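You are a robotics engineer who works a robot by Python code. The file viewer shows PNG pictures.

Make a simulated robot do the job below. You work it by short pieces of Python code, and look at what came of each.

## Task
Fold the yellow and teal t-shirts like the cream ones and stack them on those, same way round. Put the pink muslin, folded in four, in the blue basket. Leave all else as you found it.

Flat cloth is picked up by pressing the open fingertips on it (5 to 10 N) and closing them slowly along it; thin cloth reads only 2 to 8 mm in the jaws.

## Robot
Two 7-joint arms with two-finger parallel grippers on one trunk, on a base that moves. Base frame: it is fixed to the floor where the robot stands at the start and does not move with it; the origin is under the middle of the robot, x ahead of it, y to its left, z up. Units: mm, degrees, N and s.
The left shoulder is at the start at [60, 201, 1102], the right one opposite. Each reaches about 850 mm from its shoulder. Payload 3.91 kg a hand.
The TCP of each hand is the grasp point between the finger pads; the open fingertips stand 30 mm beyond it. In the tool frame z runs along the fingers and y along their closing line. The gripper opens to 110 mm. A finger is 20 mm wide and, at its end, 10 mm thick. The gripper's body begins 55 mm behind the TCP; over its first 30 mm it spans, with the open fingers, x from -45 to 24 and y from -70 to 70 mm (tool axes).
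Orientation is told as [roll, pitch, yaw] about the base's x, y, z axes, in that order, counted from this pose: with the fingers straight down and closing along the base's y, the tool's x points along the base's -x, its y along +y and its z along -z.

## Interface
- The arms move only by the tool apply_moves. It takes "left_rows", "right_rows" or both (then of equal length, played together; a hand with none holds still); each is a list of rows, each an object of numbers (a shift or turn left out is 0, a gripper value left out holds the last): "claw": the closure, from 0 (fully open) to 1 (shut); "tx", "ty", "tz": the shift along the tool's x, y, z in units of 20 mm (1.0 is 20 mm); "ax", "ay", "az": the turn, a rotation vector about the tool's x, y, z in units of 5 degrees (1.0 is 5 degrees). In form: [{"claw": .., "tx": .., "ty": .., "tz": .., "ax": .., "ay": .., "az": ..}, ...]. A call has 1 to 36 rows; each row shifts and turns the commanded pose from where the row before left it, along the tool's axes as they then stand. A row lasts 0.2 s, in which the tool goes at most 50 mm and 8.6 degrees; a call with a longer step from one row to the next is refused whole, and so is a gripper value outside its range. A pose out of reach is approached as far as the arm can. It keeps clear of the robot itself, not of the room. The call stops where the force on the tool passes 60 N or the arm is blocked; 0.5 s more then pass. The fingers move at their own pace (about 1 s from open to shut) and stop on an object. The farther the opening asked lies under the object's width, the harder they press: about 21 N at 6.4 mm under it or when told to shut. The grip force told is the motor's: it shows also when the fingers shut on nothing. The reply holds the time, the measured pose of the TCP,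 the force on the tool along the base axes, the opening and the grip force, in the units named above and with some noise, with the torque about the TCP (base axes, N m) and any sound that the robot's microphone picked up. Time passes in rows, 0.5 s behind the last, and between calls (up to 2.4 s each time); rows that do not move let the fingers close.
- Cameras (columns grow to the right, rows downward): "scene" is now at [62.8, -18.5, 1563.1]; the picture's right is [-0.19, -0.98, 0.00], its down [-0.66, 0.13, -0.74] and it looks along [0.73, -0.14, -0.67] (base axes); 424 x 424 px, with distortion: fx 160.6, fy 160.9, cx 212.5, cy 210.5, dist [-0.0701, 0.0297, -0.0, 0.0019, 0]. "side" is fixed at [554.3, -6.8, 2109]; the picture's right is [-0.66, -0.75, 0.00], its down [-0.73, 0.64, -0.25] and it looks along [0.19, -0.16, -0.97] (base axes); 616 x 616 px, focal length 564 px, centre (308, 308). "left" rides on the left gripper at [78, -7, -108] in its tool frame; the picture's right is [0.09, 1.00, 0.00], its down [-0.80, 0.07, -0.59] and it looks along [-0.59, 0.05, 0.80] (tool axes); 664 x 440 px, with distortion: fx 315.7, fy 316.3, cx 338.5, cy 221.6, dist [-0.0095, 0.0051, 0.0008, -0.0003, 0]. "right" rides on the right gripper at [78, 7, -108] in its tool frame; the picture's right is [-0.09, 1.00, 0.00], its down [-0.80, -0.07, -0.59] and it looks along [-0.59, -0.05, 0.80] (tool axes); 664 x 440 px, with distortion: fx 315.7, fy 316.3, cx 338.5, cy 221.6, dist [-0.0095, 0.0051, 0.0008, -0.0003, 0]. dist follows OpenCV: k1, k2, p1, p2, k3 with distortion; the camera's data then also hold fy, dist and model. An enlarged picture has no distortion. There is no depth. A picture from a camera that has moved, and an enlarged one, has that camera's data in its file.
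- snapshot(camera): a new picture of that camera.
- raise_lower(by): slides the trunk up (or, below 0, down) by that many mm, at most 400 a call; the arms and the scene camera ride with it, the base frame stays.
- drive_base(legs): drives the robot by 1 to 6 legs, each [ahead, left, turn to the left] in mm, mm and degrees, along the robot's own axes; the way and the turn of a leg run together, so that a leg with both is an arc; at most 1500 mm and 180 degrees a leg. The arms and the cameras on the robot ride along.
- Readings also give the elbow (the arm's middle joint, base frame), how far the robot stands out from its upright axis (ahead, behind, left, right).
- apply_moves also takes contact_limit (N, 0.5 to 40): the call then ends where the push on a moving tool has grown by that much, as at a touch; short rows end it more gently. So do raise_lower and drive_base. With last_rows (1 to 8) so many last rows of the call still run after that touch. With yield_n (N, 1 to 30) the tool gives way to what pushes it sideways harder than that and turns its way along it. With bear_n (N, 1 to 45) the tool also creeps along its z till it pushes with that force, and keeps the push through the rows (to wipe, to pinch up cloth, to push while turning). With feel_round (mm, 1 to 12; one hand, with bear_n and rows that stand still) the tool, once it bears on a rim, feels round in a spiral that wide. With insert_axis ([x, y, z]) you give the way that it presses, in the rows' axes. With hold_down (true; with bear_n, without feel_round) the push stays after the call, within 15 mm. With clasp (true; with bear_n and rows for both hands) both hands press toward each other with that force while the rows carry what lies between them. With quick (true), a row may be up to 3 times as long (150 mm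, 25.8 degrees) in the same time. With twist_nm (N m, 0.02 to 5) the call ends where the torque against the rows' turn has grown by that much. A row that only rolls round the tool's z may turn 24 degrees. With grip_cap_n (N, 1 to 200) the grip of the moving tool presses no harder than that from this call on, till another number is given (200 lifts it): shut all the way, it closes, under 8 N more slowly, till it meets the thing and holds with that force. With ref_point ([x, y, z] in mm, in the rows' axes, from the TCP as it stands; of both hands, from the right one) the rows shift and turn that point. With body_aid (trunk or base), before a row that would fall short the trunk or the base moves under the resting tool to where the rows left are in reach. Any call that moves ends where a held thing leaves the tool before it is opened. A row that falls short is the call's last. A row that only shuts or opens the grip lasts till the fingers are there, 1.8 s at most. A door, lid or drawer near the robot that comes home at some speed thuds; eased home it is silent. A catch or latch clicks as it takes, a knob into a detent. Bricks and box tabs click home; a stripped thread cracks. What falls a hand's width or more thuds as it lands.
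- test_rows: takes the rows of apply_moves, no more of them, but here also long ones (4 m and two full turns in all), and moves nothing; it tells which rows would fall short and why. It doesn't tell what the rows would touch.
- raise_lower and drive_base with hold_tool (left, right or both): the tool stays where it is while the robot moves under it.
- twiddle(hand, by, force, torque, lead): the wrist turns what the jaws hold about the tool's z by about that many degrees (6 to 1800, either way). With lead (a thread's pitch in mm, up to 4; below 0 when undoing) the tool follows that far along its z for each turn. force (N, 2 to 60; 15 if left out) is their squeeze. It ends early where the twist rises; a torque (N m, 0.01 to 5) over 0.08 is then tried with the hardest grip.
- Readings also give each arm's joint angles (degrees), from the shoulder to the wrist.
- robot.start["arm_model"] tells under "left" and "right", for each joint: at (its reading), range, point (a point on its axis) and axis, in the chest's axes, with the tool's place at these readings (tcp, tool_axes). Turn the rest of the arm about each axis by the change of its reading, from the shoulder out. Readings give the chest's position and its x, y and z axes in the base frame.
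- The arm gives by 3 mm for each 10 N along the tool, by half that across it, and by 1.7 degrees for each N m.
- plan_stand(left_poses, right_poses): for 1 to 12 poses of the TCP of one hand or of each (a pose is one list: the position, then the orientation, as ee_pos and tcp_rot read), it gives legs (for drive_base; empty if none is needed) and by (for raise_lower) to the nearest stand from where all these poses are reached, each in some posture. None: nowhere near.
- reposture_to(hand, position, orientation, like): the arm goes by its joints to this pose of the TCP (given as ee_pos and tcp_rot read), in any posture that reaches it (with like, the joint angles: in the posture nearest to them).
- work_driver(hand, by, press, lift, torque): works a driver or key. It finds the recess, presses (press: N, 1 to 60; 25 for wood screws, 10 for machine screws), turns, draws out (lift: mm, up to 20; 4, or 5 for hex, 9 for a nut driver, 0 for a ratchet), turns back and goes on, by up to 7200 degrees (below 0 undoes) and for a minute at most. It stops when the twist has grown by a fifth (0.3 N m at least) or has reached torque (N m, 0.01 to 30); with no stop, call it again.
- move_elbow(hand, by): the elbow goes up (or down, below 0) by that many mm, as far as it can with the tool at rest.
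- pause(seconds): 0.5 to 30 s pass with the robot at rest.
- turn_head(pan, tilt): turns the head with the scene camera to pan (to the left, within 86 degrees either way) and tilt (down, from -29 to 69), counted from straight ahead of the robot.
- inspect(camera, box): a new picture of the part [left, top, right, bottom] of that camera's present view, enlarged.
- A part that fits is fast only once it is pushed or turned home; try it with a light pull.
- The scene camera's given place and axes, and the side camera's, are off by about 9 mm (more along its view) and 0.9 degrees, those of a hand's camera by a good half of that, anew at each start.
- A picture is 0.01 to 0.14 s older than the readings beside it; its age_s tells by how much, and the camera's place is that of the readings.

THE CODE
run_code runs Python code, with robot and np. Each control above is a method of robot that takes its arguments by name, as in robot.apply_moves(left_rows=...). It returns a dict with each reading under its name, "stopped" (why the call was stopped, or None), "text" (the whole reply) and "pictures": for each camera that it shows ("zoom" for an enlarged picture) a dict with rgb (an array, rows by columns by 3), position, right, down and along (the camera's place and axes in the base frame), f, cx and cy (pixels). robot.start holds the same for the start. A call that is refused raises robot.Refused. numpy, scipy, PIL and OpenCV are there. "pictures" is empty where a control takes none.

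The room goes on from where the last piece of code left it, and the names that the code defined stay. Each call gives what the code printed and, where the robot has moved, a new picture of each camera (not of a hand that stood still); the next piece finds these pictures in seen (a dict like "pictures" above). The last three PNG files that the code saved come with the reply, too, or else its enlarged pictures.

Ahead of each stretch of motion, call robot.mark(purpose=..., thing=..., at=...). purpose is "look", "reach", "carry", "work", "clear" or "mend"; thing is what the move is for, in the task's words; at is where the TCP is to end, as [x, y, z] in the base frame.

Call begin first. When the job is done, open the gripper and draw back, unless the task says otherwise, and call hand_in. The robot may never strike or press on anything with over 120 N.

Request:
begin()

```text
The code runs in /workdir/runs/start0.
t: 0.0
left_ee_pos: [304.7, 48.9, 1344.8]
left_tcp_rot: [0.2, 0.0, -0.2]
left_force: [0.0, 0.0, 0.0]
left_torque: [0.0, 0.0, 0.0]
left_grip_width: 110.0
left_gripper_force: 0.1
left_joint angles: [-53.2, 12.7, -3.2, 70.1, -13.2, 112.3, 46.4]
left_elbow: [105.0, 258.0, 1432.0]
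right_ee_pos: [346.2, -281.3, 1347.0]
right_tcp_rot: [0.0, 0.0, 0.0]
right_force: [0.0, 0.0, 0.0]
right_torque: [0.0, 0.0, 0.0]
right_grip_width: 110.0
right_gripper_force: 0.0
right_joint angles: [-87.8, 19.9, -103.6, 68.1, 0.1, 111.1, -15.6]
right_elbow: [64.0, -202.0, 1440.0]
trunk travel left (down, up): [-546.0, 44.0]
robot x, y, heading: [-2.5, 1.2, 0.1]
stands out: [390.0, 290.0, 340.0, 350.0]
chest position: [1.1, -0.3, 1101.9]
chest axes: [[1.0, 0.0, -0.001], [0.0, 1.0, 0.0003], [0.001, -0.0003, 1.0]]
head pan, tilt: [-11.2, 42.1]
at 0 s; pictures: scene, right, left, side
```

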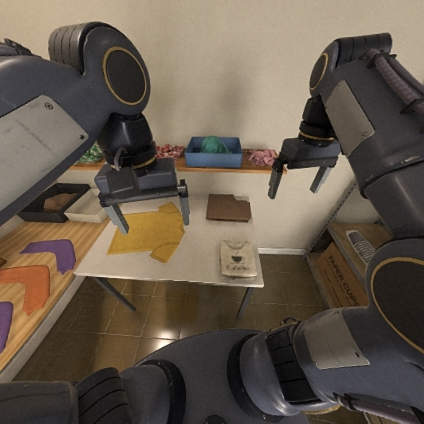

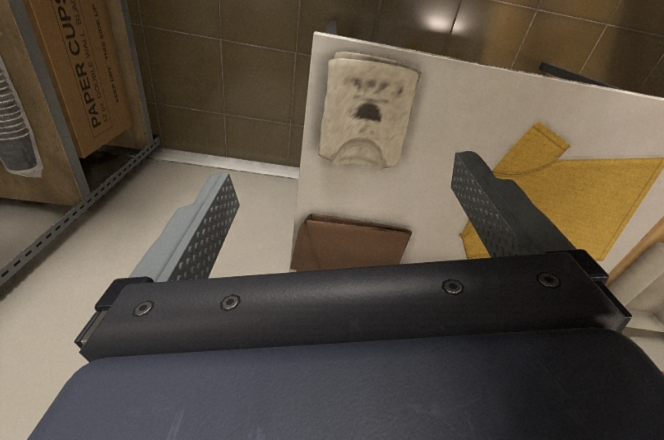

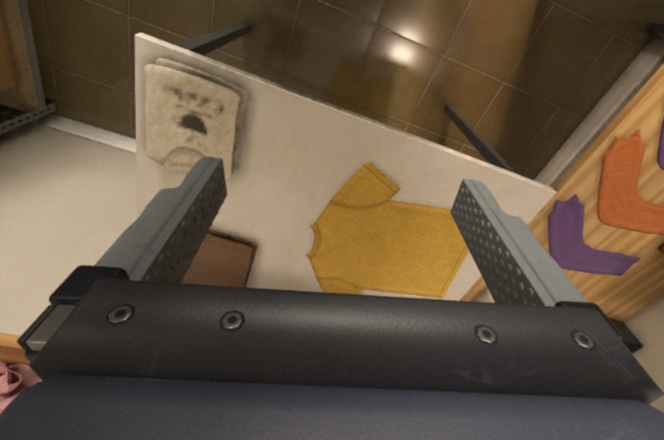

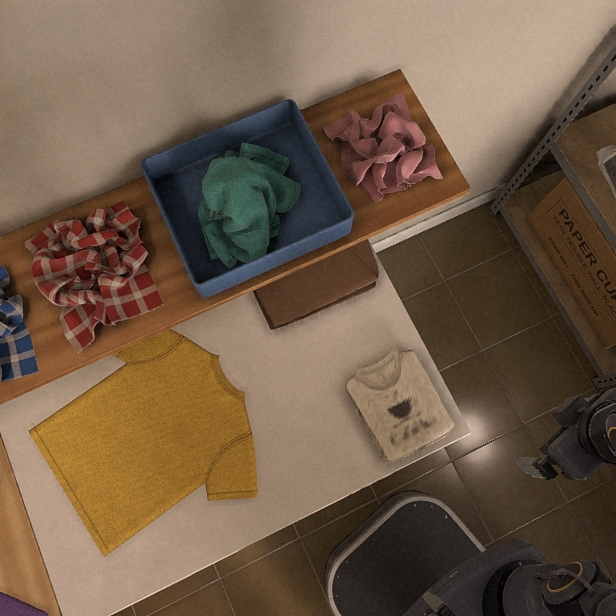

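```python
from PIL import Image
import cv2, json
print(robot.start.keys())
for k,v in robot.start['pictures'].items():
    print(k, {a:(b if a!='rgb' else b.shape) for a,b in v.items()})
print(json.dumps(robot.start['arm_model'],default=str))
def save(p,name,s=1):
    im=Image.fromarray(p['rgb'] if isinstance(p,dict) else p)
    if s!=1: im=im.resize((int(im.width*s),int(im.height*s)),Image.LANCZOS)
    im.save(name)
r=robot.inspect(camera='side',box=[320,320,490,490]); z1=r['pictures']['zoom']; save(z1,'a.png')
print({a:(b if a!='rgb' else b.shape) for a,b in z1.items()})
r=robot.inspect(camera='side',box=[10,300,290,580]); z2=r['pictures']['zoom']; save(z2,'b.png')
r=robot.inspect(camera='side',box=[130,40,480,320]); z3=r['pictures']['zoom']; save(z3,'c.png')
```

```text
dict_keys(['stopped', 'text', 't', 'left_ee_pos', 'left_tcp_rot', 'left_force', 'left_torque', 'left_grip_width', 'left_gripper_force', 'left_joint angles', 'left_elbow', 'right_ee_pos', 'right_tcp_rot', 'right_force', 'right_torque', 'right_grip_width', 'right_gripper_force', 'right_joint angles', 'right_elbow', 'trunk travel left (down, up)', 'robot x, y, heading', 'stands out', 'chest position', 'chest axes', 'head pan, tilt', 'pictures', 'arm_model'])
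scene {'position': array([  62.8,  -18.5, 1563.1]), 'right': array([-0.1944, -0.9809,  0.    ]), 'down': array([-0.6582,  0.1305, -0.7414]), 'along': array([ 0.7273, -0.1441, -0.671 ]), 'f': 160.6, 'cx': 212.5, 'cy': 210.5, 'fy': 160.9, 'dist': array([-0.0701,  0.0297, -0.    ,  0.0019,  0.    ]), 'model': 'radial', 'age_s': 0.103, 'rgb': (424, 424, 3)}
right {'position': array([ 268.7, -273.7, 1456.1]), 'right': array([ 8.820e-02,  9.961e-01, -5.000e-04]), 'down': array([ 0.8013, -0.0706,  0.5942]), 'along': array([ 0.5918, -0.0527, -0.8044]), 'f': 315.7, 'cx': 338.5, 'cy': 221.6, 'fy': 316.3, 'dist': array([-0.0095,  0.0051,  0.0008, -0.0003,  0.    ]), 'model': 'radial', 'age_s': 0.111, 'rgb': (440, 664, 3)}
left {'position': array([ 226.9,   42.6, 1452.7]), 'right': array([-0.0857,  0.9964,  0.0034]), 'down': array([0.801 , 0.0668, 0.5948]), 'along': array([ 0.5924,  0.0536, -0.8039]), 'f': 315.7, 'cx': 338.5, 'cy': 221.6, 'fy': 316.3, 'dist': array([-0.0095,  0.0051,  0.0008, -0.0003,  0.    ]), 'model': 'radial', 'age_s': 0.103, 'rgb': (440, 664, 3)}
side {'position': array([ 554.3,   -6.8, 2109. ]), 'right': array([-0.656 , -0.7548,  0.    ]), 'down': array([-0.731 ,  0.6353, -0.2491]), 'along': array([ 0.188 , -0.1634, -0.9685]), 'f': 564.3, 'cx': 308.0, 'cy': 308.0, 'age_s': 0.095, 'rgb': (616, 616, 3)}
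{"left": {"at": [-53.2, 12.72, -3.22, 70.14, -13.23, 112.3, 46.38], "range": [[-129.0, 129.0], [-84.0, 118.0], [-147.0, 147.0], [2.0, 152.0], [-164.0, 164.0], [-115.0, 115.0], [-172.0, 172.0]], "point": [[59.0, 146.5, -150.9], [58.9, 201.7, 0.2], [72.1, 218.8, 99.3], [103.1, 258.8, 330.4], [166.5, 191.7, 368.3], [301.3, 48.9, 448.7], [301.5, 49.2, 378.7]], "axis": [[-0.001, 0.3431, 0.9393], [0.801, 0.5626, -0.2047], [-0.1309, -0.1691, -0.9769], [0.7669, 0.6072, -0.2079], [-0.6354, 0.6727, -0.3791], [0.7259, 0.6878, 0.004], [-0.0027, -0.003, 1.0]], "slides": [false, false, false, false, false, false, false], "tcp": [301.9, 49.6, 243.7], "tool_axes": [[-1.0, 0.0027, -0.0027], [0.0027, 1.0, 0.003], [0.0027, 0.003, -1.0]]}, "right": {"at": [-87.78, 19.92, -103.62, 68.09, 0.06, 111.09, -15.65], "range": [[-129.0, 129.0], [-84.0, 118.0], [-147.0, 147.0], [2.0, 152.0], [-164.0, 164.0], [-115.0, 115.0], [-172.0, 172.0]], "point": [[59.0, -146.0, -150.9], [58.9, -201.1, 0.3], [60.1, -201.4, 101.7], [63.0, -201.9, 338.3], [152.6, -227.1, 374.4], [343.0, -280.5, 451.2], [343.1, -280.5, 381.2]], "axis": [[0.001, 0.3427, -0.9395], [-0.9993, 0.0364, 0.0122], [0.0121, -0.0023, 0.9999], [0.2706, 0.9627, -0.0011], [0.8976, -0.2519, 0.3617], [0.2703, 0.9628, -0.0001], [0.0019, -0.0006, -1.0]], "slides": [false, false, false, false, false, false, false], "tcp": [343.4, -280.6, 246.2], "tool_axes": [[-1.0, 0.0005, -0.0019], [0.0005, 1.0, -0.0006], [0.0019, -0.0006, -1.0]]}}
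{'position': array([ 554.3,   -6.8, 2109. ]), 'right': array([-0.656 , -0.7548,  0.    ]), 'down': array([-0.731 ,  0.6353, -0.2491]), 'along': array([ 0.188 , -0.1634, -0.9685]), 'f': 2044.8, 'cx': -43.5, 'cy': -43.5, 'age_s': 0.095, 'rgb': (616, 616, 3)}
at 0 s; pictures: a.png, b.png, c.png
```

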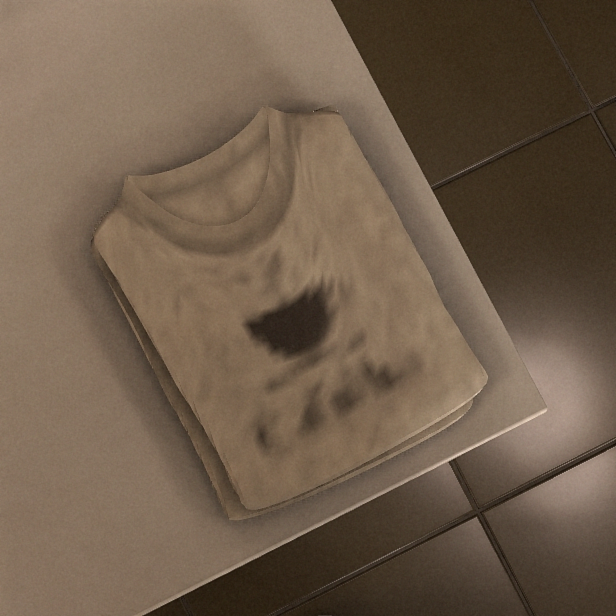

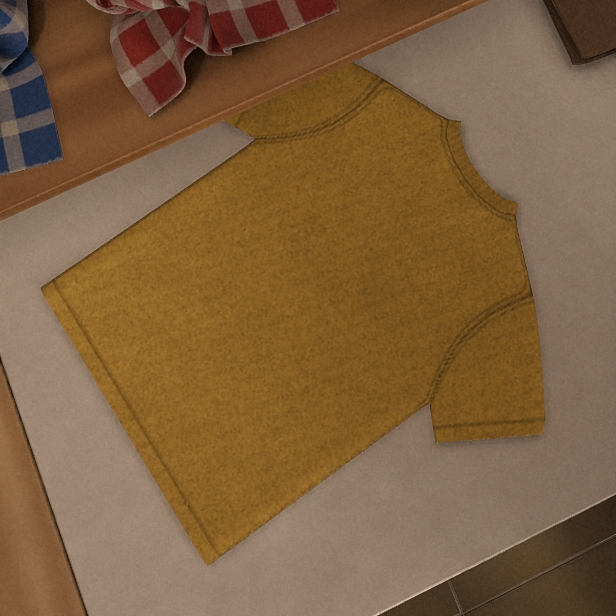

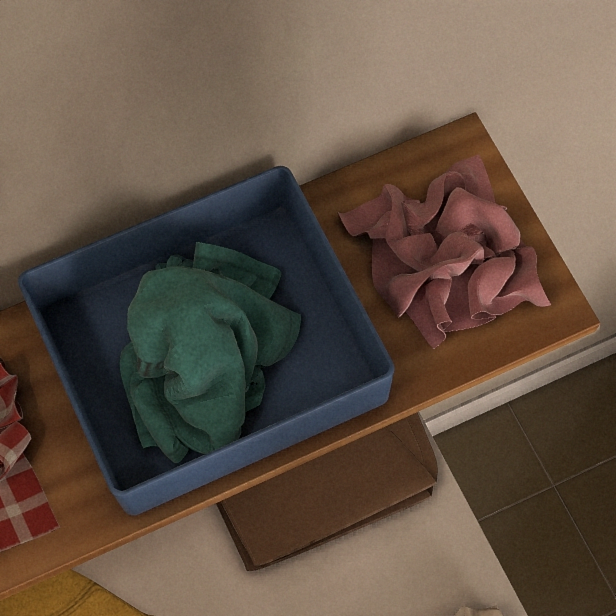

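```python
r=robot.inspect(camera='scene',box=[60,120,300,330]); s1=r['pictures']['zoom']; save(s1,'a.png',2)
print({a:(b if a!='rgb' else b.shape) for a,b in s1.items()})
r=robot.inspect(camera='right',box=[290,20,450,180]); s2=r['pictures']['zoom']; save(s2,'b.png',1.5)
print({a:(b if a!='rgb' else b.shape) for a,b in s2.items()})
r=robot.inspect(camera='left',box=[110,20,280,190]); s3=r['pictures']['zoom']; save(s3,'c.png',1.5)
print({a:(b if a!='rgb' else b.shape) for a,b in s3.items()})
```

```text
{'position': array([  62.8,  -18.5, 1563.1]), 'right': array([-0.1944, -0.9809,  0.    ]), 'down': array([-0.6582,  0.1305, -0.7414]), 'along': array([ 0.7273, -0.1441, -0.671 ]), 'f': 271.7, 'cx': 270.6, 'cy': 186.7, 'age_s': 0.103, 'rgb': (424, 424, 3)}
{'position': array([ 268.7, -273.7, 1456.1]), 'right': array([ 8.820e-02,  9.961e-01, -5.000e-04]), 'down': array([ 0.8013, -0.0706,  0.5942]), 'along': array([ 0.5918, -0.0527, -0.8044]), 'f': 865.2, 'cx': 245.0, 'cy': 554.4, 'age_s': 0.111, 'rgb': (441, 664, 3)}
{'position': array([ 226.9,   42.6, 1452.7]), 'right': array([-0.0857,  0.9964,  0.0034]), 'down': array([0.801 , 0.0668, 0.5948]), 'along': array([ 0.5924,  0.0536, -0.8039]), 'f': 813.5, 'cx': 703.2, 'cy': 521.7, 'age_s': 0.103, 'rgb': (441, 664, 3)}
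at 0 s; pictures: a.png, b.png, c.png
```

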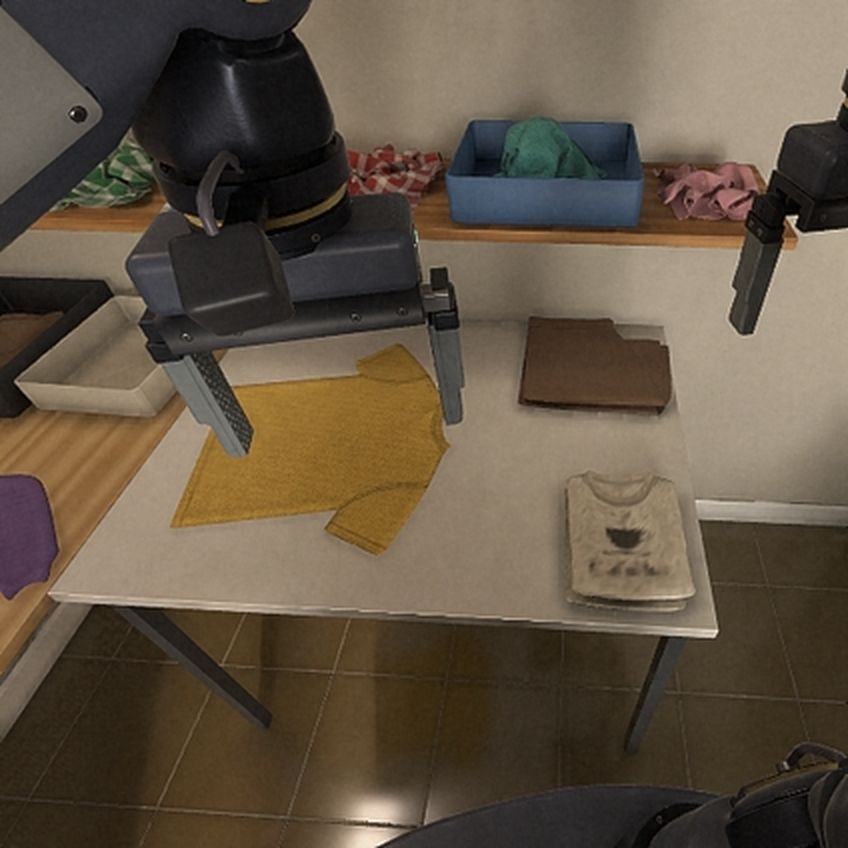

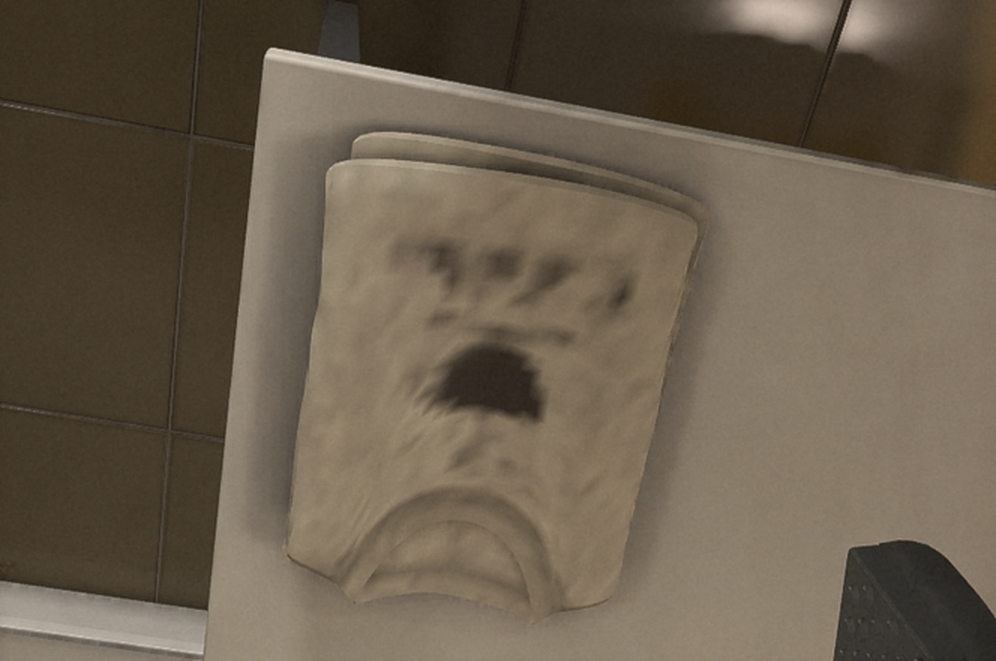

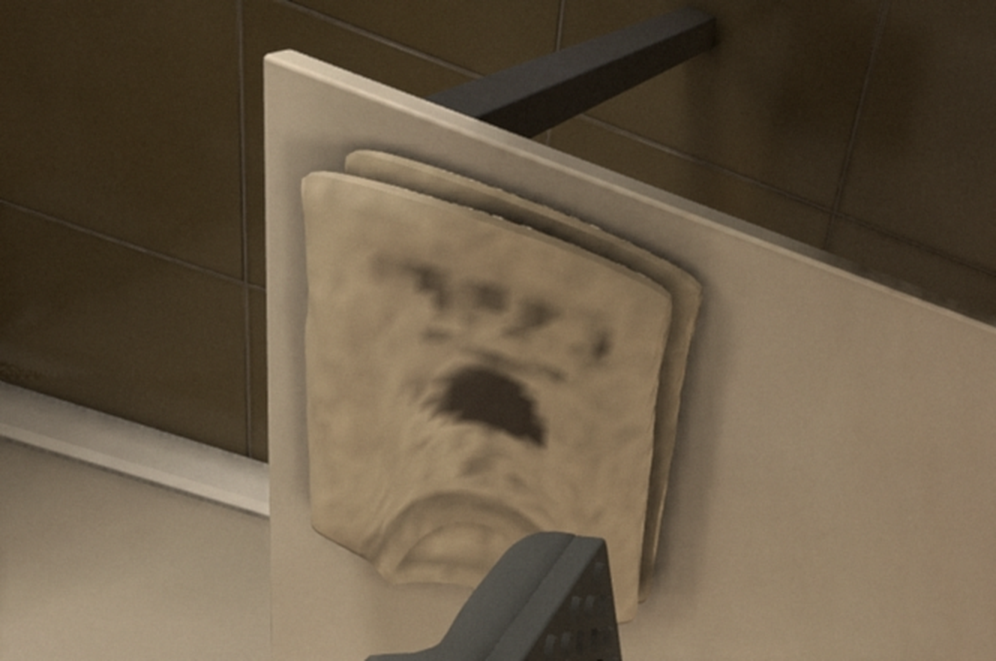

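```python
from scipy.spatial.transform import Rotation as Rot
def ray(p,u,v):
    fy=p.get('fy',p['f'])
    if p.get('dist') is not None and np.any(p['dist']):
        K=np.array([[p['f'],0,p['cx']],[0,fy,p['cy']],[0,0,1.]])
        x,y=cv2.undistortPointsIter(np.array([[[u,v]]],float),K,np.array(p['dist'],float),None,None,(3,100,1e-9))[0,0]
    else:
        x,y=(u-p['cx'])/p['f'],(v-p['cy'])/fy
    d=np.array(p['along'])+x*np.array(p['right'])+y*np.array(p['down'])
    return np.array(p['position'],float),d/np.linalg.norm(d)
def onz(p,u,v,z):
    o,d=ray(p,u,v); return o+d*(z-o[2])/d[2]
def tri(*obs):
    A=np.zeros((3,3));b=np.zeros(3);R=[]
    for p,u,v in obs:
        o,d=ray(p,u,v);M=np.eye(3)-np.outer(d,d);A+=M;b+=M@o;R.append((o,M))
    X=np.linalg.solve(A,b)
    return X.round(1),[round(float(np.linalg.norm(M@(X-o))),1) for o,M in R]
def proj(p,X):
    X=np.atleast_2d(X).astype(float)-np.array(p['position'])
    x=X@np.array(p['right']);y=X@np.array(p['down']);z=X@np.array(p['along'])
    x=x/z;y=y/z
    if p.get('dist') is not None:
        k1,k2,p1,p2,k3=p['dist'];r2=x*x+y*y;k=1+k1*r2+k2*r2*r2+k3*r2**3
        x,y=x*k+2*p1*x*y+p2*(r2+2*x*x),y*k+p1*(r2+2*y*y)+2*p2*x*y
    return np.stack([p['f']*x+p['cx'],p.get('fy',p['f'])*y+p['cy']],-1)
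P0=robot.start['pictures']
print('table corner near right',tri((z1,547,409),(s1,718/2,631/2),(s2,268/1.5,52/1.5),(s3,266/1.5,56/1.5)))
print(' hands only',tri((s2,268/1.5,52/1.5),(s3,266/1.5,56/1.5)))
print('cream near right',tri((z1,487,378),(s1,694/2,594/2),(s2,328/1.5,168/1.5),(s3,303/1.5,177/1.5)))
print('cream near left',tri((z1,245,507),(s1,571/2,594/2),(s2,696/1.5,222/1.5),(s3,669/1.5,294/1.5)))
print('sleeve corner',tri((z2,545,434),(s1,381/2,554/2),(P0['right'],539,122),(P0['left'],369,162)))
print('sleeve corner2',tri((z2,437,443),(s1,324/2,531/2),(P0['right'],570,146),(P0['left'],399,188)))
print('hem near',tri((z2,209,565),(s1,171/2,527/2)))
print('shelf corner',tri((z3,599,326),(s1,796/2,237/2)))
print('basket FR',tri((z3,392,372),(s1,644/2,180/2)))
print('basket FL',tri((z3,115,493),(s1,446/2,176/2)))
print('basket BR',tri((z3,286,167),(s1,634/2,123/2)))
print('basket BL',tri((z3,21,275),(s1,471/2,121/2)))
print('basket FR bottom',tri((z3,388,402),(s1,638/2,226/2)))
print('table left near',tri((s1,49/2,594/2),(P0['left'],556,192)))
```

```text
table corner near right (array([ 333.4, -326.6,  768.4]), [8.1, 4.4, 3.6, 6.3])
 hands only (array([ 327.9, -324.6,  776.6]), [1.5, 1.5])
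cream near right (array([ 377.6, -303.1,  803.3]), [7.6, 2.7, 3.6, 6.2])
cream near left (array([ 418.9, -134.3,  791.2]), [6.6, 1.0, 5.4, 6.3])
sleeve corner (array([551.1, 145.2, 765.9]), [5.5, 2.9, 8.3, 0.6])
sleeve corner2 (array([617. , 236. , 761.1]), [6.1, 4.1, 8.2, 4.1])
hem near (array([679.2, 486.3, 758.8]), [7.1, 7.1])
shelf corner (array([ 709.5, -531.9, 1171.7]), [0.4, 0.4])
basket FR (array([ 792. , -313.4, 1241.9]), [1.6, 1.6])
basket FL (array([ 870.8,  -38.1, 1238.8]), [3.7, 3.7])
basket BR (array([1022.4, -377. , 1246.3]), [0.8, 0.8])
basket BL (array([1101.6, -101.9, 1242.9]), [6.9, 6.9])
basket FR bottom (array([ 790.1, -313. , 1170.7]), [1.2, 1.2])
table left near (array([632.1, 695. , 693.3]), [0.1, 0.1])
at 0 s; pictures: none, as the robot has not moved
```

```python
import time
def zoom(cam,box,name=None,s=1):
    p=robot.inspect(camera=cam,box=box)['pictures']['zoom']
    if name: save(p,name,s)
    return p
def Rtool(rpy):
    return Rot.from_euler('xyz',rpy,degrees=True).as_matrix()@np.diag([-1.,1,-1])
def tips(st,h):
    R=Rtool(st[h+'_tcp_rot']);p=np.array(st[h+'_ee_pos']);w=st[h+'_grip_width']
    return [p+R@np.array([0,s*(w/2+5),30]) for s in (1,-1)]
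za=zoom('side',[490,400,616,526],'a.png',1.5)
zb=zoom('scene',[90,160,210,250],'b.png',2)
zc=zoom('scene',[255,130,345,220],'c.png',2)
print('side',proj(za,tips(robot.start,'right'))*1.5)
print('scene L',proj(zb,tips(robot.start,'left'))*2)
print('scene R',proj(zc,tips(robot.start,'right'))*2)
for h in('left','right'): print(h,proj(P0[h],tips(robot.start,h)))
```

```text
side [[283.84389769 481.29752469]
 [722.24296853  49.20904033]]
scene L [[287.29118792 601.12943697]
 [691.82871899 546.10315634]]
scene R [[134.24505961 644.4138087 ]
 [518.45996499 594.99441403]]
left [[454.39873842 192.16290374]
 [214.70123823 173.33133855]]
right [[458.62827587 172.24816515]
 [220.36904151 190.73649497]]
at 0 s; pictures: a.png, b.png, c.png
```

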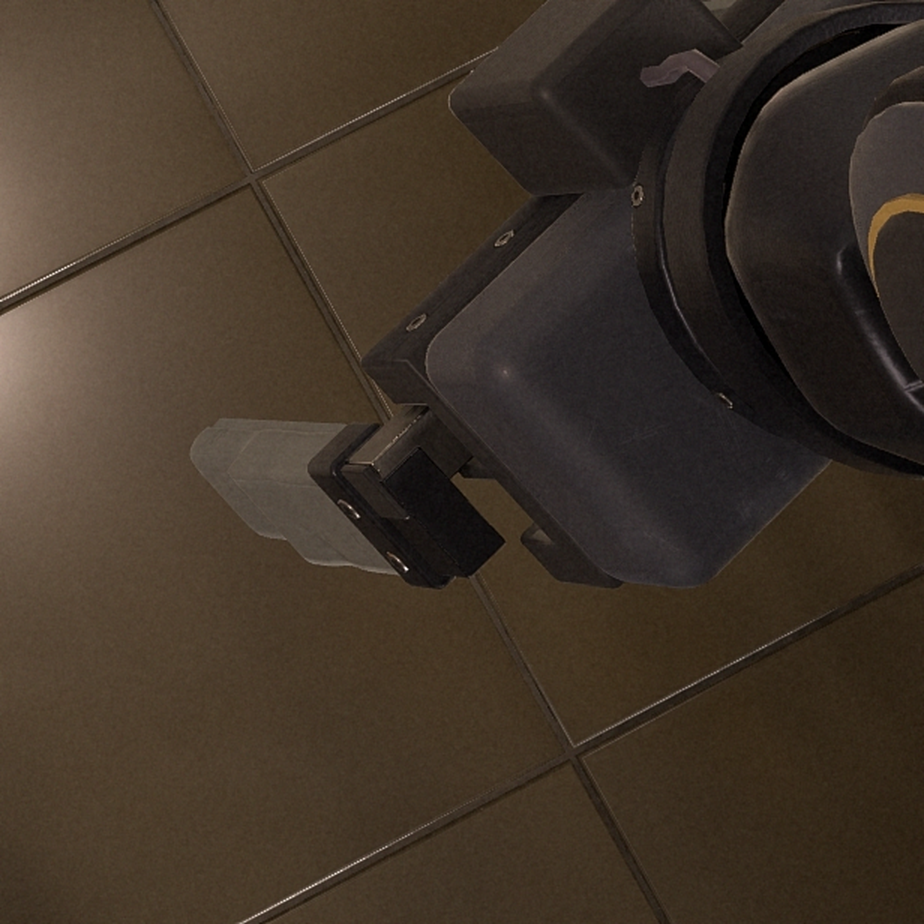

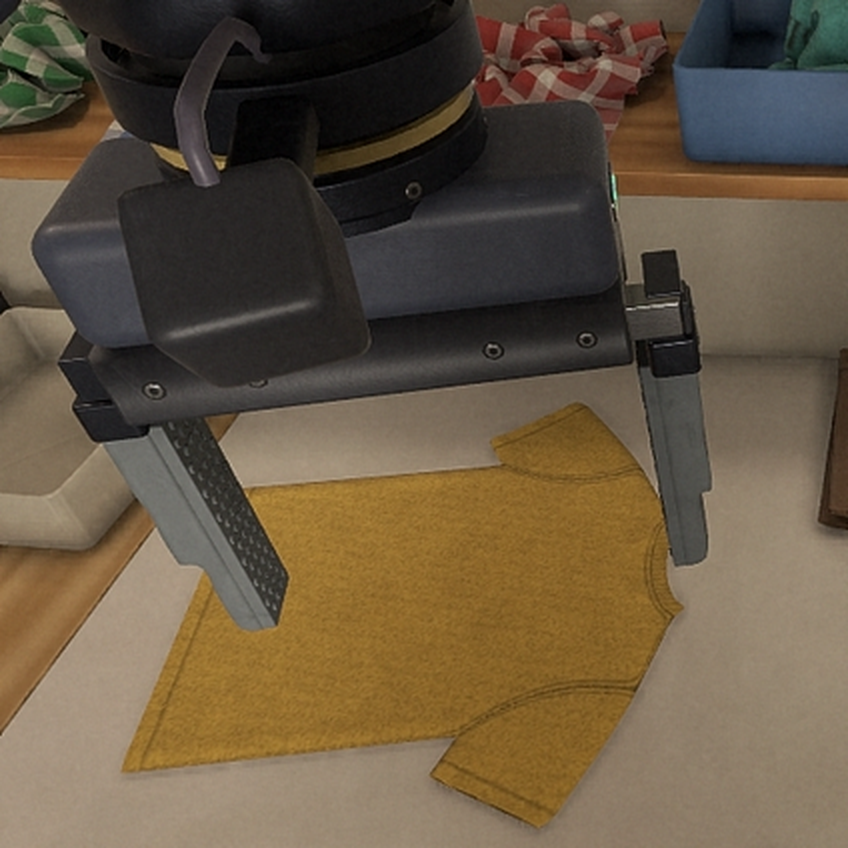

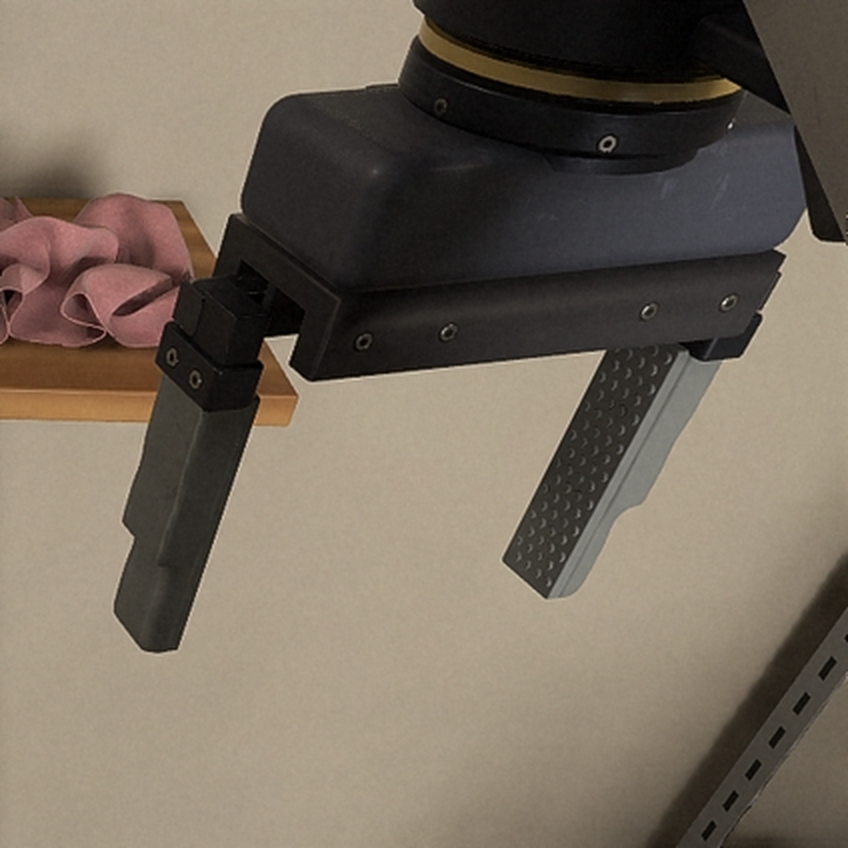

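```python
from scipy.optimize import least_squares
def corr(p,c):
    # c: 6-vector in camera axes (shift mm, rotvec deg)
    Rm=np.stack([p['right'],p['down'],p['along']],1).astype(float)
    U,_,Vt=np.linalg.svd(Rm);Rm=U@Vt
    q=dict(p);q['position']=np.array(p['position'],float)+Rm@np.array(c[:3])
    R2=Rm@Rot.from_rotvec(np.radians(c[3:])).as_matrix()
    q['right'],q['down'],q['along']=R2.T
    return q
def toolpt(st,h,v): return np.array(st[h+'_ee_pos'])+Rtool(st[h+'_tcp_rot'])@np.array(v,float)
st=robot.start
CAMS=['side','scene','left','right']
known=[('scene',zb,277/2,625/2,toolpt(st,'left',[10,55,30])),('scene',zb,289/2,579/2,toolpt(st,'left',[-10,55,30])),
('scene',zb,674/2,564/2,toolpt(st,'left',[10,-55,30])),('scene',zc,548/2,597/2,toolpt(st,'right',[10,-55,30])),('scene',zc,502/2,558/2,toolpt(st,'right',[-10,-55,30])),
('scene',zc,179/2,648/2,toolpt(st,'right',[10,55,30])),('side',za,213/1.5,421/1.5,toolpt(st,'right',[-10,55,30])),
('left',P0['left'],222,158,toolpt(st,'left',[10,-55,30])),('left',P0['left'],227,191,toolpt(st,'left',[-10,-55,30])),
('left',P0['left'],463,180,toolpt(st,'left',[10,55,30])),('left',P0['left'],451,210,toolpt(st,'left',[-10,55,30])),
('right',P0['right'],229,175,toolpt(st,'right',[10,-55,30])),('right',P0['right'],240,205,toolpt(st,'right',[-10,-55,30])),
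('right',P0['right'],456,153,toolpt(st,'right',[10,55,30])),('right',P0['right'],451,186,toolpt(st,'right',[-10,55,30]))]
for c,p,u,v,X in known: print(c,(proj(p,X)[0]-[u,v]).round(1))
L,Rr=P0['left'],P0['right']
free=[ # obs, plane group
([('side',z1,547,409),('scene',s1,718/2,631/2),('right',s2,268/1.5,52/1.5),('left',s3,266/1.5,56/1.5)],'T'),
([('side',z2,545,434),('scene',zb,540/2,827/2),('right',Rr,539,122),('left',L,369,162)],'S'),
([('side',z2,437,443),('scene',zb,430/2,775/2),('right',Rr,570,146),('left',L,399,188)],'S'),
([('side',z2,209,565),('scene',zb,122/2,771/2)],'S'),
([('side',z2,518,204),('scene',zb,683/2,608/2),('left',L,309,226)],'S'),
([('side',z2,533,294),('scene',zb,638/2,688/2),('left',L,330,200)],'S'),
([('side',z2,254,139),('scene',zb,503/2,465/2)],'S'),
([('side',z2,40,288),('left',L,443,297)],'S'),
([('side',z3,599,326),('scene',zc,298/2,396/2)],'H'),
([('side',z3,475,113),('scene',zc,183/2,202/2)],'H'),
([('side',z1,269,107),('scene',s1,650/2,474/2),('right',s2,357/1.5,603/1.5),('left',s3,388/1.5,585/1.5)],None),
([('side',z1,479,512),('right',s2,519/1.5,-5/1.5)][:1],None),
]
free=free[:-1]
X0=[tri(*[(p,u,v) for c,p,u,v in o])[0] for o,g in free]
def res(x):
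    C={c:x[6*i:6*i+6] for i,c in enumerate(CAMS)};zt=x[24];zh=x[25];X=x[26:].reshape(-1,3);r=[]
    for c in CAMS:
        s=1 if c in('side','scene') else .55
        r+=list(C[c][:3]/(np.array([5,5,8])*s))+list(C[c][3:]/(.55*s))
    for c,p,u,v,Y in known:
        q=corr(p,C[c]);d=np.linalg.norm(Y-q['position'])
        r+=list((proj(q,Y)[0]-[u,v])/np.hypot(1,p['f']*0.8/d))
    for (o,g),Y in zip(free,X):
        for c,p,u,v in o: r+=list((proj(corr(p,C[c]),Y)[0]-[u,v])/1.2)
        if g=='T': r.append((Y[2]-zt)/1)
        if g=='S': r.append((Y[2]-zt-3)/1.5)
        if g=='H': r.append((Y[2]-zh)/1)
    return np.array(r)
sol=least_squares(res,np.r_[np.zeros(24),765,1170,np.ravel(X0)],loss='soft_l1')
CC={c:sol.x[6*i:6*i+6] for i,c in enumerate(CAMS)}
print({c:v.round(2) for c,v in CC.items()},sol.x[24:26],sol.cost);print(sol.x[26:].reshape(-1,3).round(1))
```

```text
scene [10.9 -0.3]
scene [11.  -2.4]
scene [1.9 3.8]
scene [-11.2  10.2]
scene [-10.3   9.7]
scene [-5.6  8.1]
side [33.4 -0.3]
left [ 0.5 -2.8]
left [0.5 0.7]
left [-12.3  -6.1]
left [-11.6  -2.3]
right [-5.  -2.5]
right [-4.6  1.3]
right [-5.2  1.2]
right [-4.9  4.5]
{'side': array([ 6.02, -3.92,  3.5 , -0.51,  0.09, -0.49]), 'scene': array([-3.49,  1.33, 12.25, -0.25,  0.54,  0.29]), 'left': array([-2.67, -2.24,  7.74, -0.09, -0.02, -0.25]), 'right': array([-2.22,  0.11, -0.37, -0.2 , -0.12,  0.36])} [ 776.1012329  1160.70525728] 22.265474581602067
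[[ 331.4 -325.7  775.9]
 [ 542.9  137.8  779.6]
 [ 607.1  225.4  779.2]
 [ 663.   468.7  779. ]
 [ 740.7   11.7  779.4]
 [ 658.    58.3  779.4]
 [ 978.4  183.3  778.8]
 [ 996.6  445.6  778.9]
 [ 705.7 -538.1 1160.8]
 [ 975.5 -612.5 1160.6]
 [ 588.9 -312.4  814.6]]
at 0 s; pictures: none, as the robot has not moved
```

```python
ZT=776.
def cz(cam,box,name=None,s=1):
    return corr(zoom(cam,box,name,s),CC[cam])
def csnap(cam): return corr(robot.snapshot(camera=cam)['pictures'][cam],CC[cam])
S0=corr(P0['side'],CC['side']);SC0=corr(P0['scene'],CC['scene'])
c0=onz(corr(z1,CC['side']),547,409,ZT);c1=onz(S0,113,615,ZT);c2=onz(corr(s1,CC['scene']),49/2,594/2,ZT);c3=onz(corr(s1,CC['scene']),662/2,326/2,ZT);c4=onz(S0,370,240,ZT)
print(c0,c1,c2,c3,c4)
for c in (c1,c2,c3,c4): print(np.degrees(np.arctan2(*(c-c0)[[1,0]])),np.linalg.norm(c-c0))
```

```text
[ 331.79255028 -325.30827832  776.        ] [557.90494472 524.33624921 776.        ] [581.15366301 612.08115562 776.        ] [1009.41120645 -504.59241584  776.        ] [ 833.63064076 -464.54530668  776.        ]
75.0975146239013 879.2170597059499
75.10336388691445 969.9896470588075
-14.819723196174367 700.9349792651046
-15.506891871819072 520.7959476818556
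at 0 s; pictures: none, as the robot has not moved
```

```python
TH=-14.9;O=np.array([331.8,-325.3,0.]);RT=Rot.from_euler('z',TH,degrees=True).as_matrix()
def T2B(p): return (RT@np.atleast_2d(np.array(p,float)).T).T.reshape(np.shape(p))+O+[0,0,ZT]
def B2T(p): return (RT.T@np.atleast_2d(np.array(p,float)-O-[0,0,ZT]).T).T.reshape(np.shape(p))
def rect(p,xr=(-50,720),yr=(-50,1020),z=2,s=1.0,name=None,grid=50,marks=(),gain=1.0):
    xs=np.arange(xr[1],xr[0],-1/s);ys=np.arange(yr[1],yr[0],-1/s)
    YY,XX=np.meshgrid(ys,xs)
    Pw=T2B(np.stack([XX.ravel(),YY.ravel(),np.full(XX.size,z)],1))
    uv=proj(p,Pw).reshape(XX.shape+(2,)).astype(np.float32)
    im=cv2.remap(p['rgb'],uv[...,0],uv[...,1],cv2.INTER_CUBIC)
    im=np.clip(im.astype(float)*gain,0,255).astype(np.uint8)
    raw=im.copy()
    if grid:
        ov=im.copy()
        for x in range(int(np.ceil(xr[0]/grid))*grid,int(xr[1]),grid):
            r=int((xr[1]-x)*s);cv2.line(ov,(0,r),(im.shape[1],r),(255,255,255),1)
        for y in range(int(np.ceil(yr[0]/grid))*grid,int(yr[1]),grid):
            c=int((yr[1]-y)*s);cv2.line(ov,(c,0),(c,im.shape[0]),(255,255,255),1)
        im=cv2.addWeighted(im,.78,ov,.22,0)
        for x in range(int(np.ceil(xr[0]/grid))*grid,int(xr[1]),grid):
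            cv2.putText(im,str(x),(2,int((xr[1]-x)*s)-2),0,.4,(0,255,255),1)
        for y in range(int(np.ceil(yr[0]/grid))*grid,int(yr[1]),grid):
            cv2.putText(im,str(y),(int((yr[1]-y)*s)+2,im.shape[0]-4),0,.4,(0,255,255),1)
    for m in marks:
        cv2.drawMarker(im,(int((yr[1]-m[1])*s),int((xr[1]-m[0])*s)),(255,0,0),cv2.MARKER_CROSS,10,1)
    if name: Image.fromarray(im).save(name)
    return raw
rect(S0,name='a.png',gain=1.3);rect(SC0,name='b.png',gain=1.3)
rect(corr(z3,CC['side']),xr=(380,760),yr=(-150,500),z=1161-ZT,s=1.6,name='c.png',gain=1.3)
Z2=corr(z2,CC['side']);ZB=corr(zb,CC['scene'])
def tp(p,u,v,z=3): return B2T(onz(p,u,v,ZT+z))[:2].round(0)
print('robot',B2T([0,0,0]))
for n,uv in dict(hemN=(209,565),hemF=(40,288),pitN=(430,403),pitF=(254,139),slN_low=(437,443),slN_up=(545,434),shN=(533,294),shF=(385,80),neckN=(518,204),neckF=(460,121)).items(): print(n,tp(Z2,*uv))
for n,uv in dict(slF_low=(490,441),slF_up=(584,402),pitF=(503,465),shF=(645,470)).items(): print(n,tp(ZB,uv[0]/2,uv[1]/2))
Z1=corr(z1,CC['side'])
for n,uv in dict(NR=(487,378),NL=(245,507),FL=(92,240),FR=(338,113),cL=(127,176),cR=(269,107)).items(): print(n,tp(Z1,*uv,z=35))
```

```text
robot [-404.28888073  229.04547783 -776.        ]
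hemN [116. 852.]
hemF [444. 916.]
pitN [163. 594.]
pitF [494. 658.]
slN_low [124. 603.]
slN_up [ 84. 501.]
shN [216. 455.]
shF [493. 506.]
neckN [308. 431.]
neckF [417. 451.]
slF_low [528. 681.]
slF_up [600. 596.]
pitF [492. 655.]
shF [492. 505.]
NR [36. 34.]
NL [ 33. 205.]
FL [219. 217.]
FR [223.  39.]
cL [245. 179.]
cR [246.  77.]
at 0 s; pictures: a.png, b.png, c.png
```

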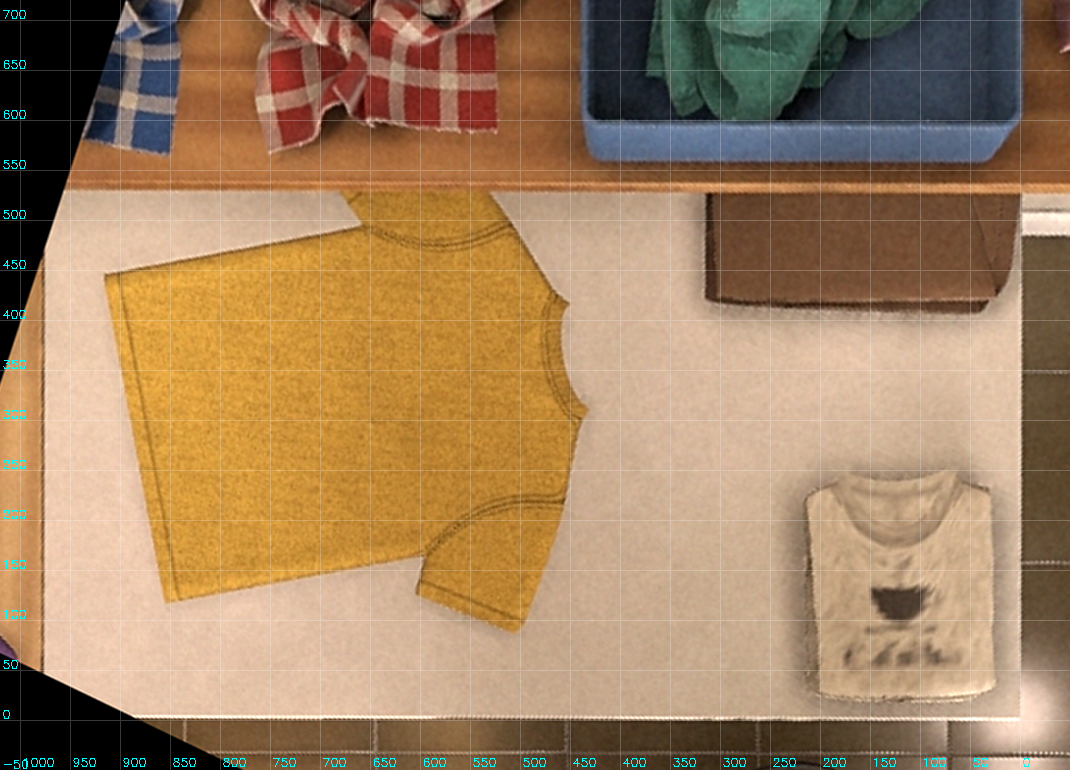

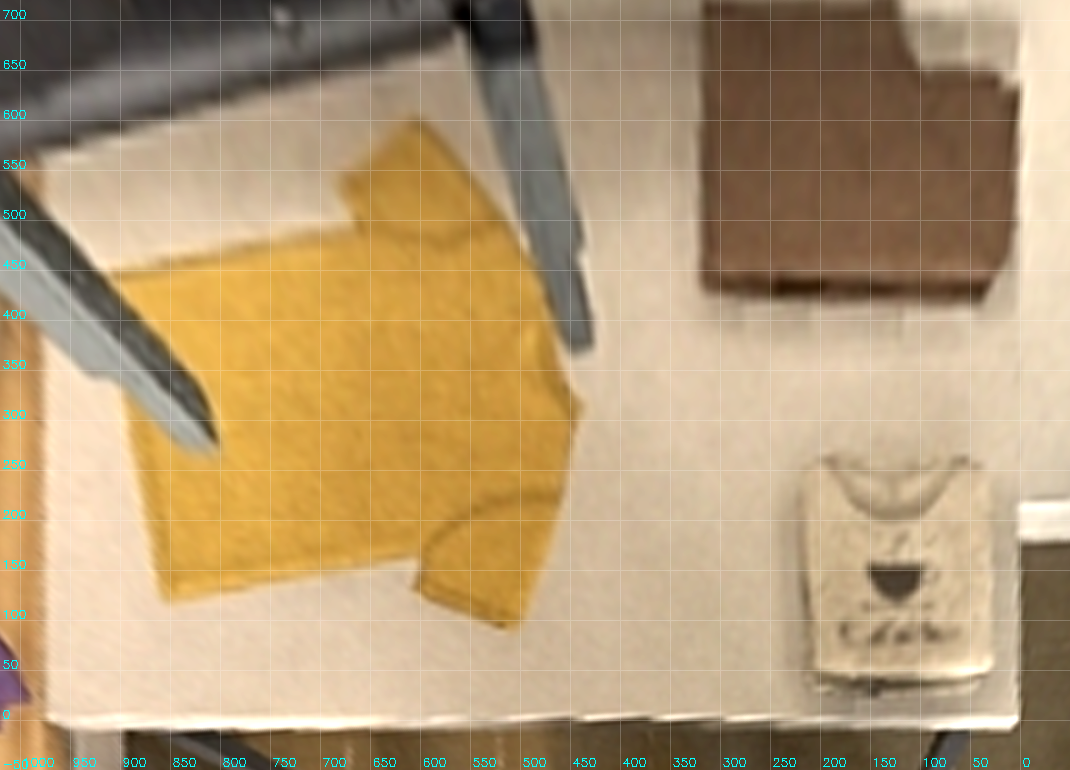

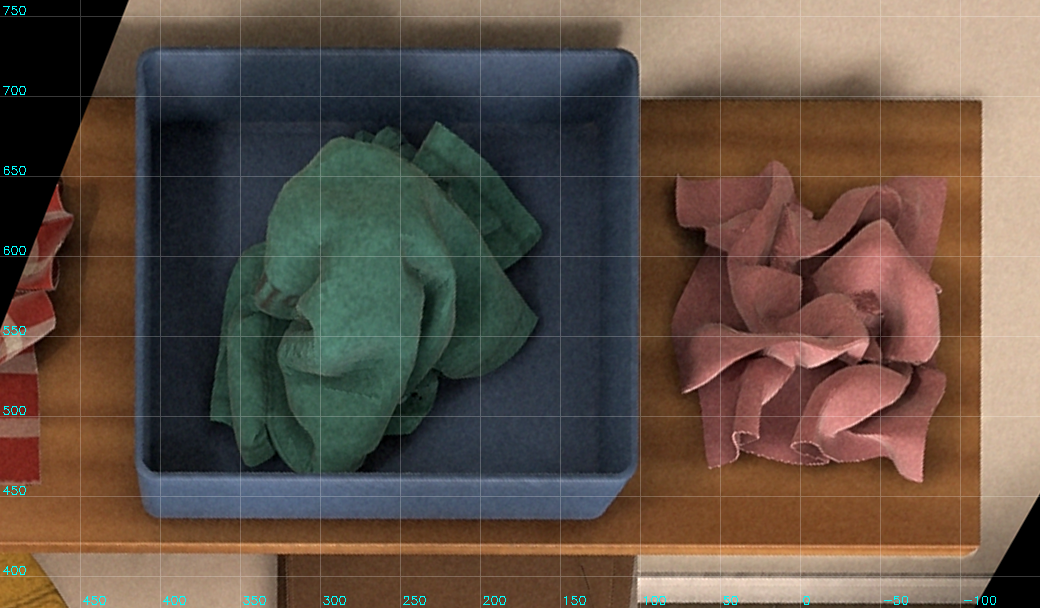

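```python
a=cz('scene',[0,160,212,424],'a.png',2.2)
b=cz('left',[400,0,664,260],'b.png',1.4)
c=cz('side',[300,420,616,616],'c.png',1.5)
S1=corr(s1,CC['scene']);LL=corr(L,CC['left'])
print('left leg foot',B2T(onz(S1,268/2,724/2,0)),B2T(onz(LL,447,107,0)))
print('right leg foot',B2T(onz(S1,632/2,751/2,0)),B2T(onz(corr(s3,CC['left']),715/1.5,25/1.5,0)))
print('base front',tri((S0,358,530),(SC0,186,337)))
for z in (200,300,400): print(z,onz(SC0,186,337,z),onz(S0,358,530,z),onz(S0,410,492,z),onz(S0,327,572,z))
```

```text
left leg foot [  41.33575274  926.68858608 -776.        ] [  45.23761016  934.27121235 -776.        ]
right leg foot [  33.95572171   28.08180673 -776.        ] [  37.59608417   46.3779246  -776.        ]
base front (array([277.2,  58.4, 410.1]), [39.5, 39.5])
200 [304.57470618 117.9159376  200.        ] [253.70097304  24.28944104 200.        ] [ 230.44978197 -179.63634997  200.        ] [224.84765339 179.71727768 200.        ]
300 [287.3607271  107.97506956 300.        ] [269.44498122  22.25975722 300.        ] [ 247.4133076  -170.97019207  300.        ] [242.10500884 169.53545413 300.        ]
400 [270.14674801  98.03420151 400.        ] [285.1889894   20.23007339 400.        ] [ 264.37683322 -162.30403418  400.        ] [259.3623643  159.35363059 400.        ]
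at 0 s; pictures: a.png, b.png, c.png
```

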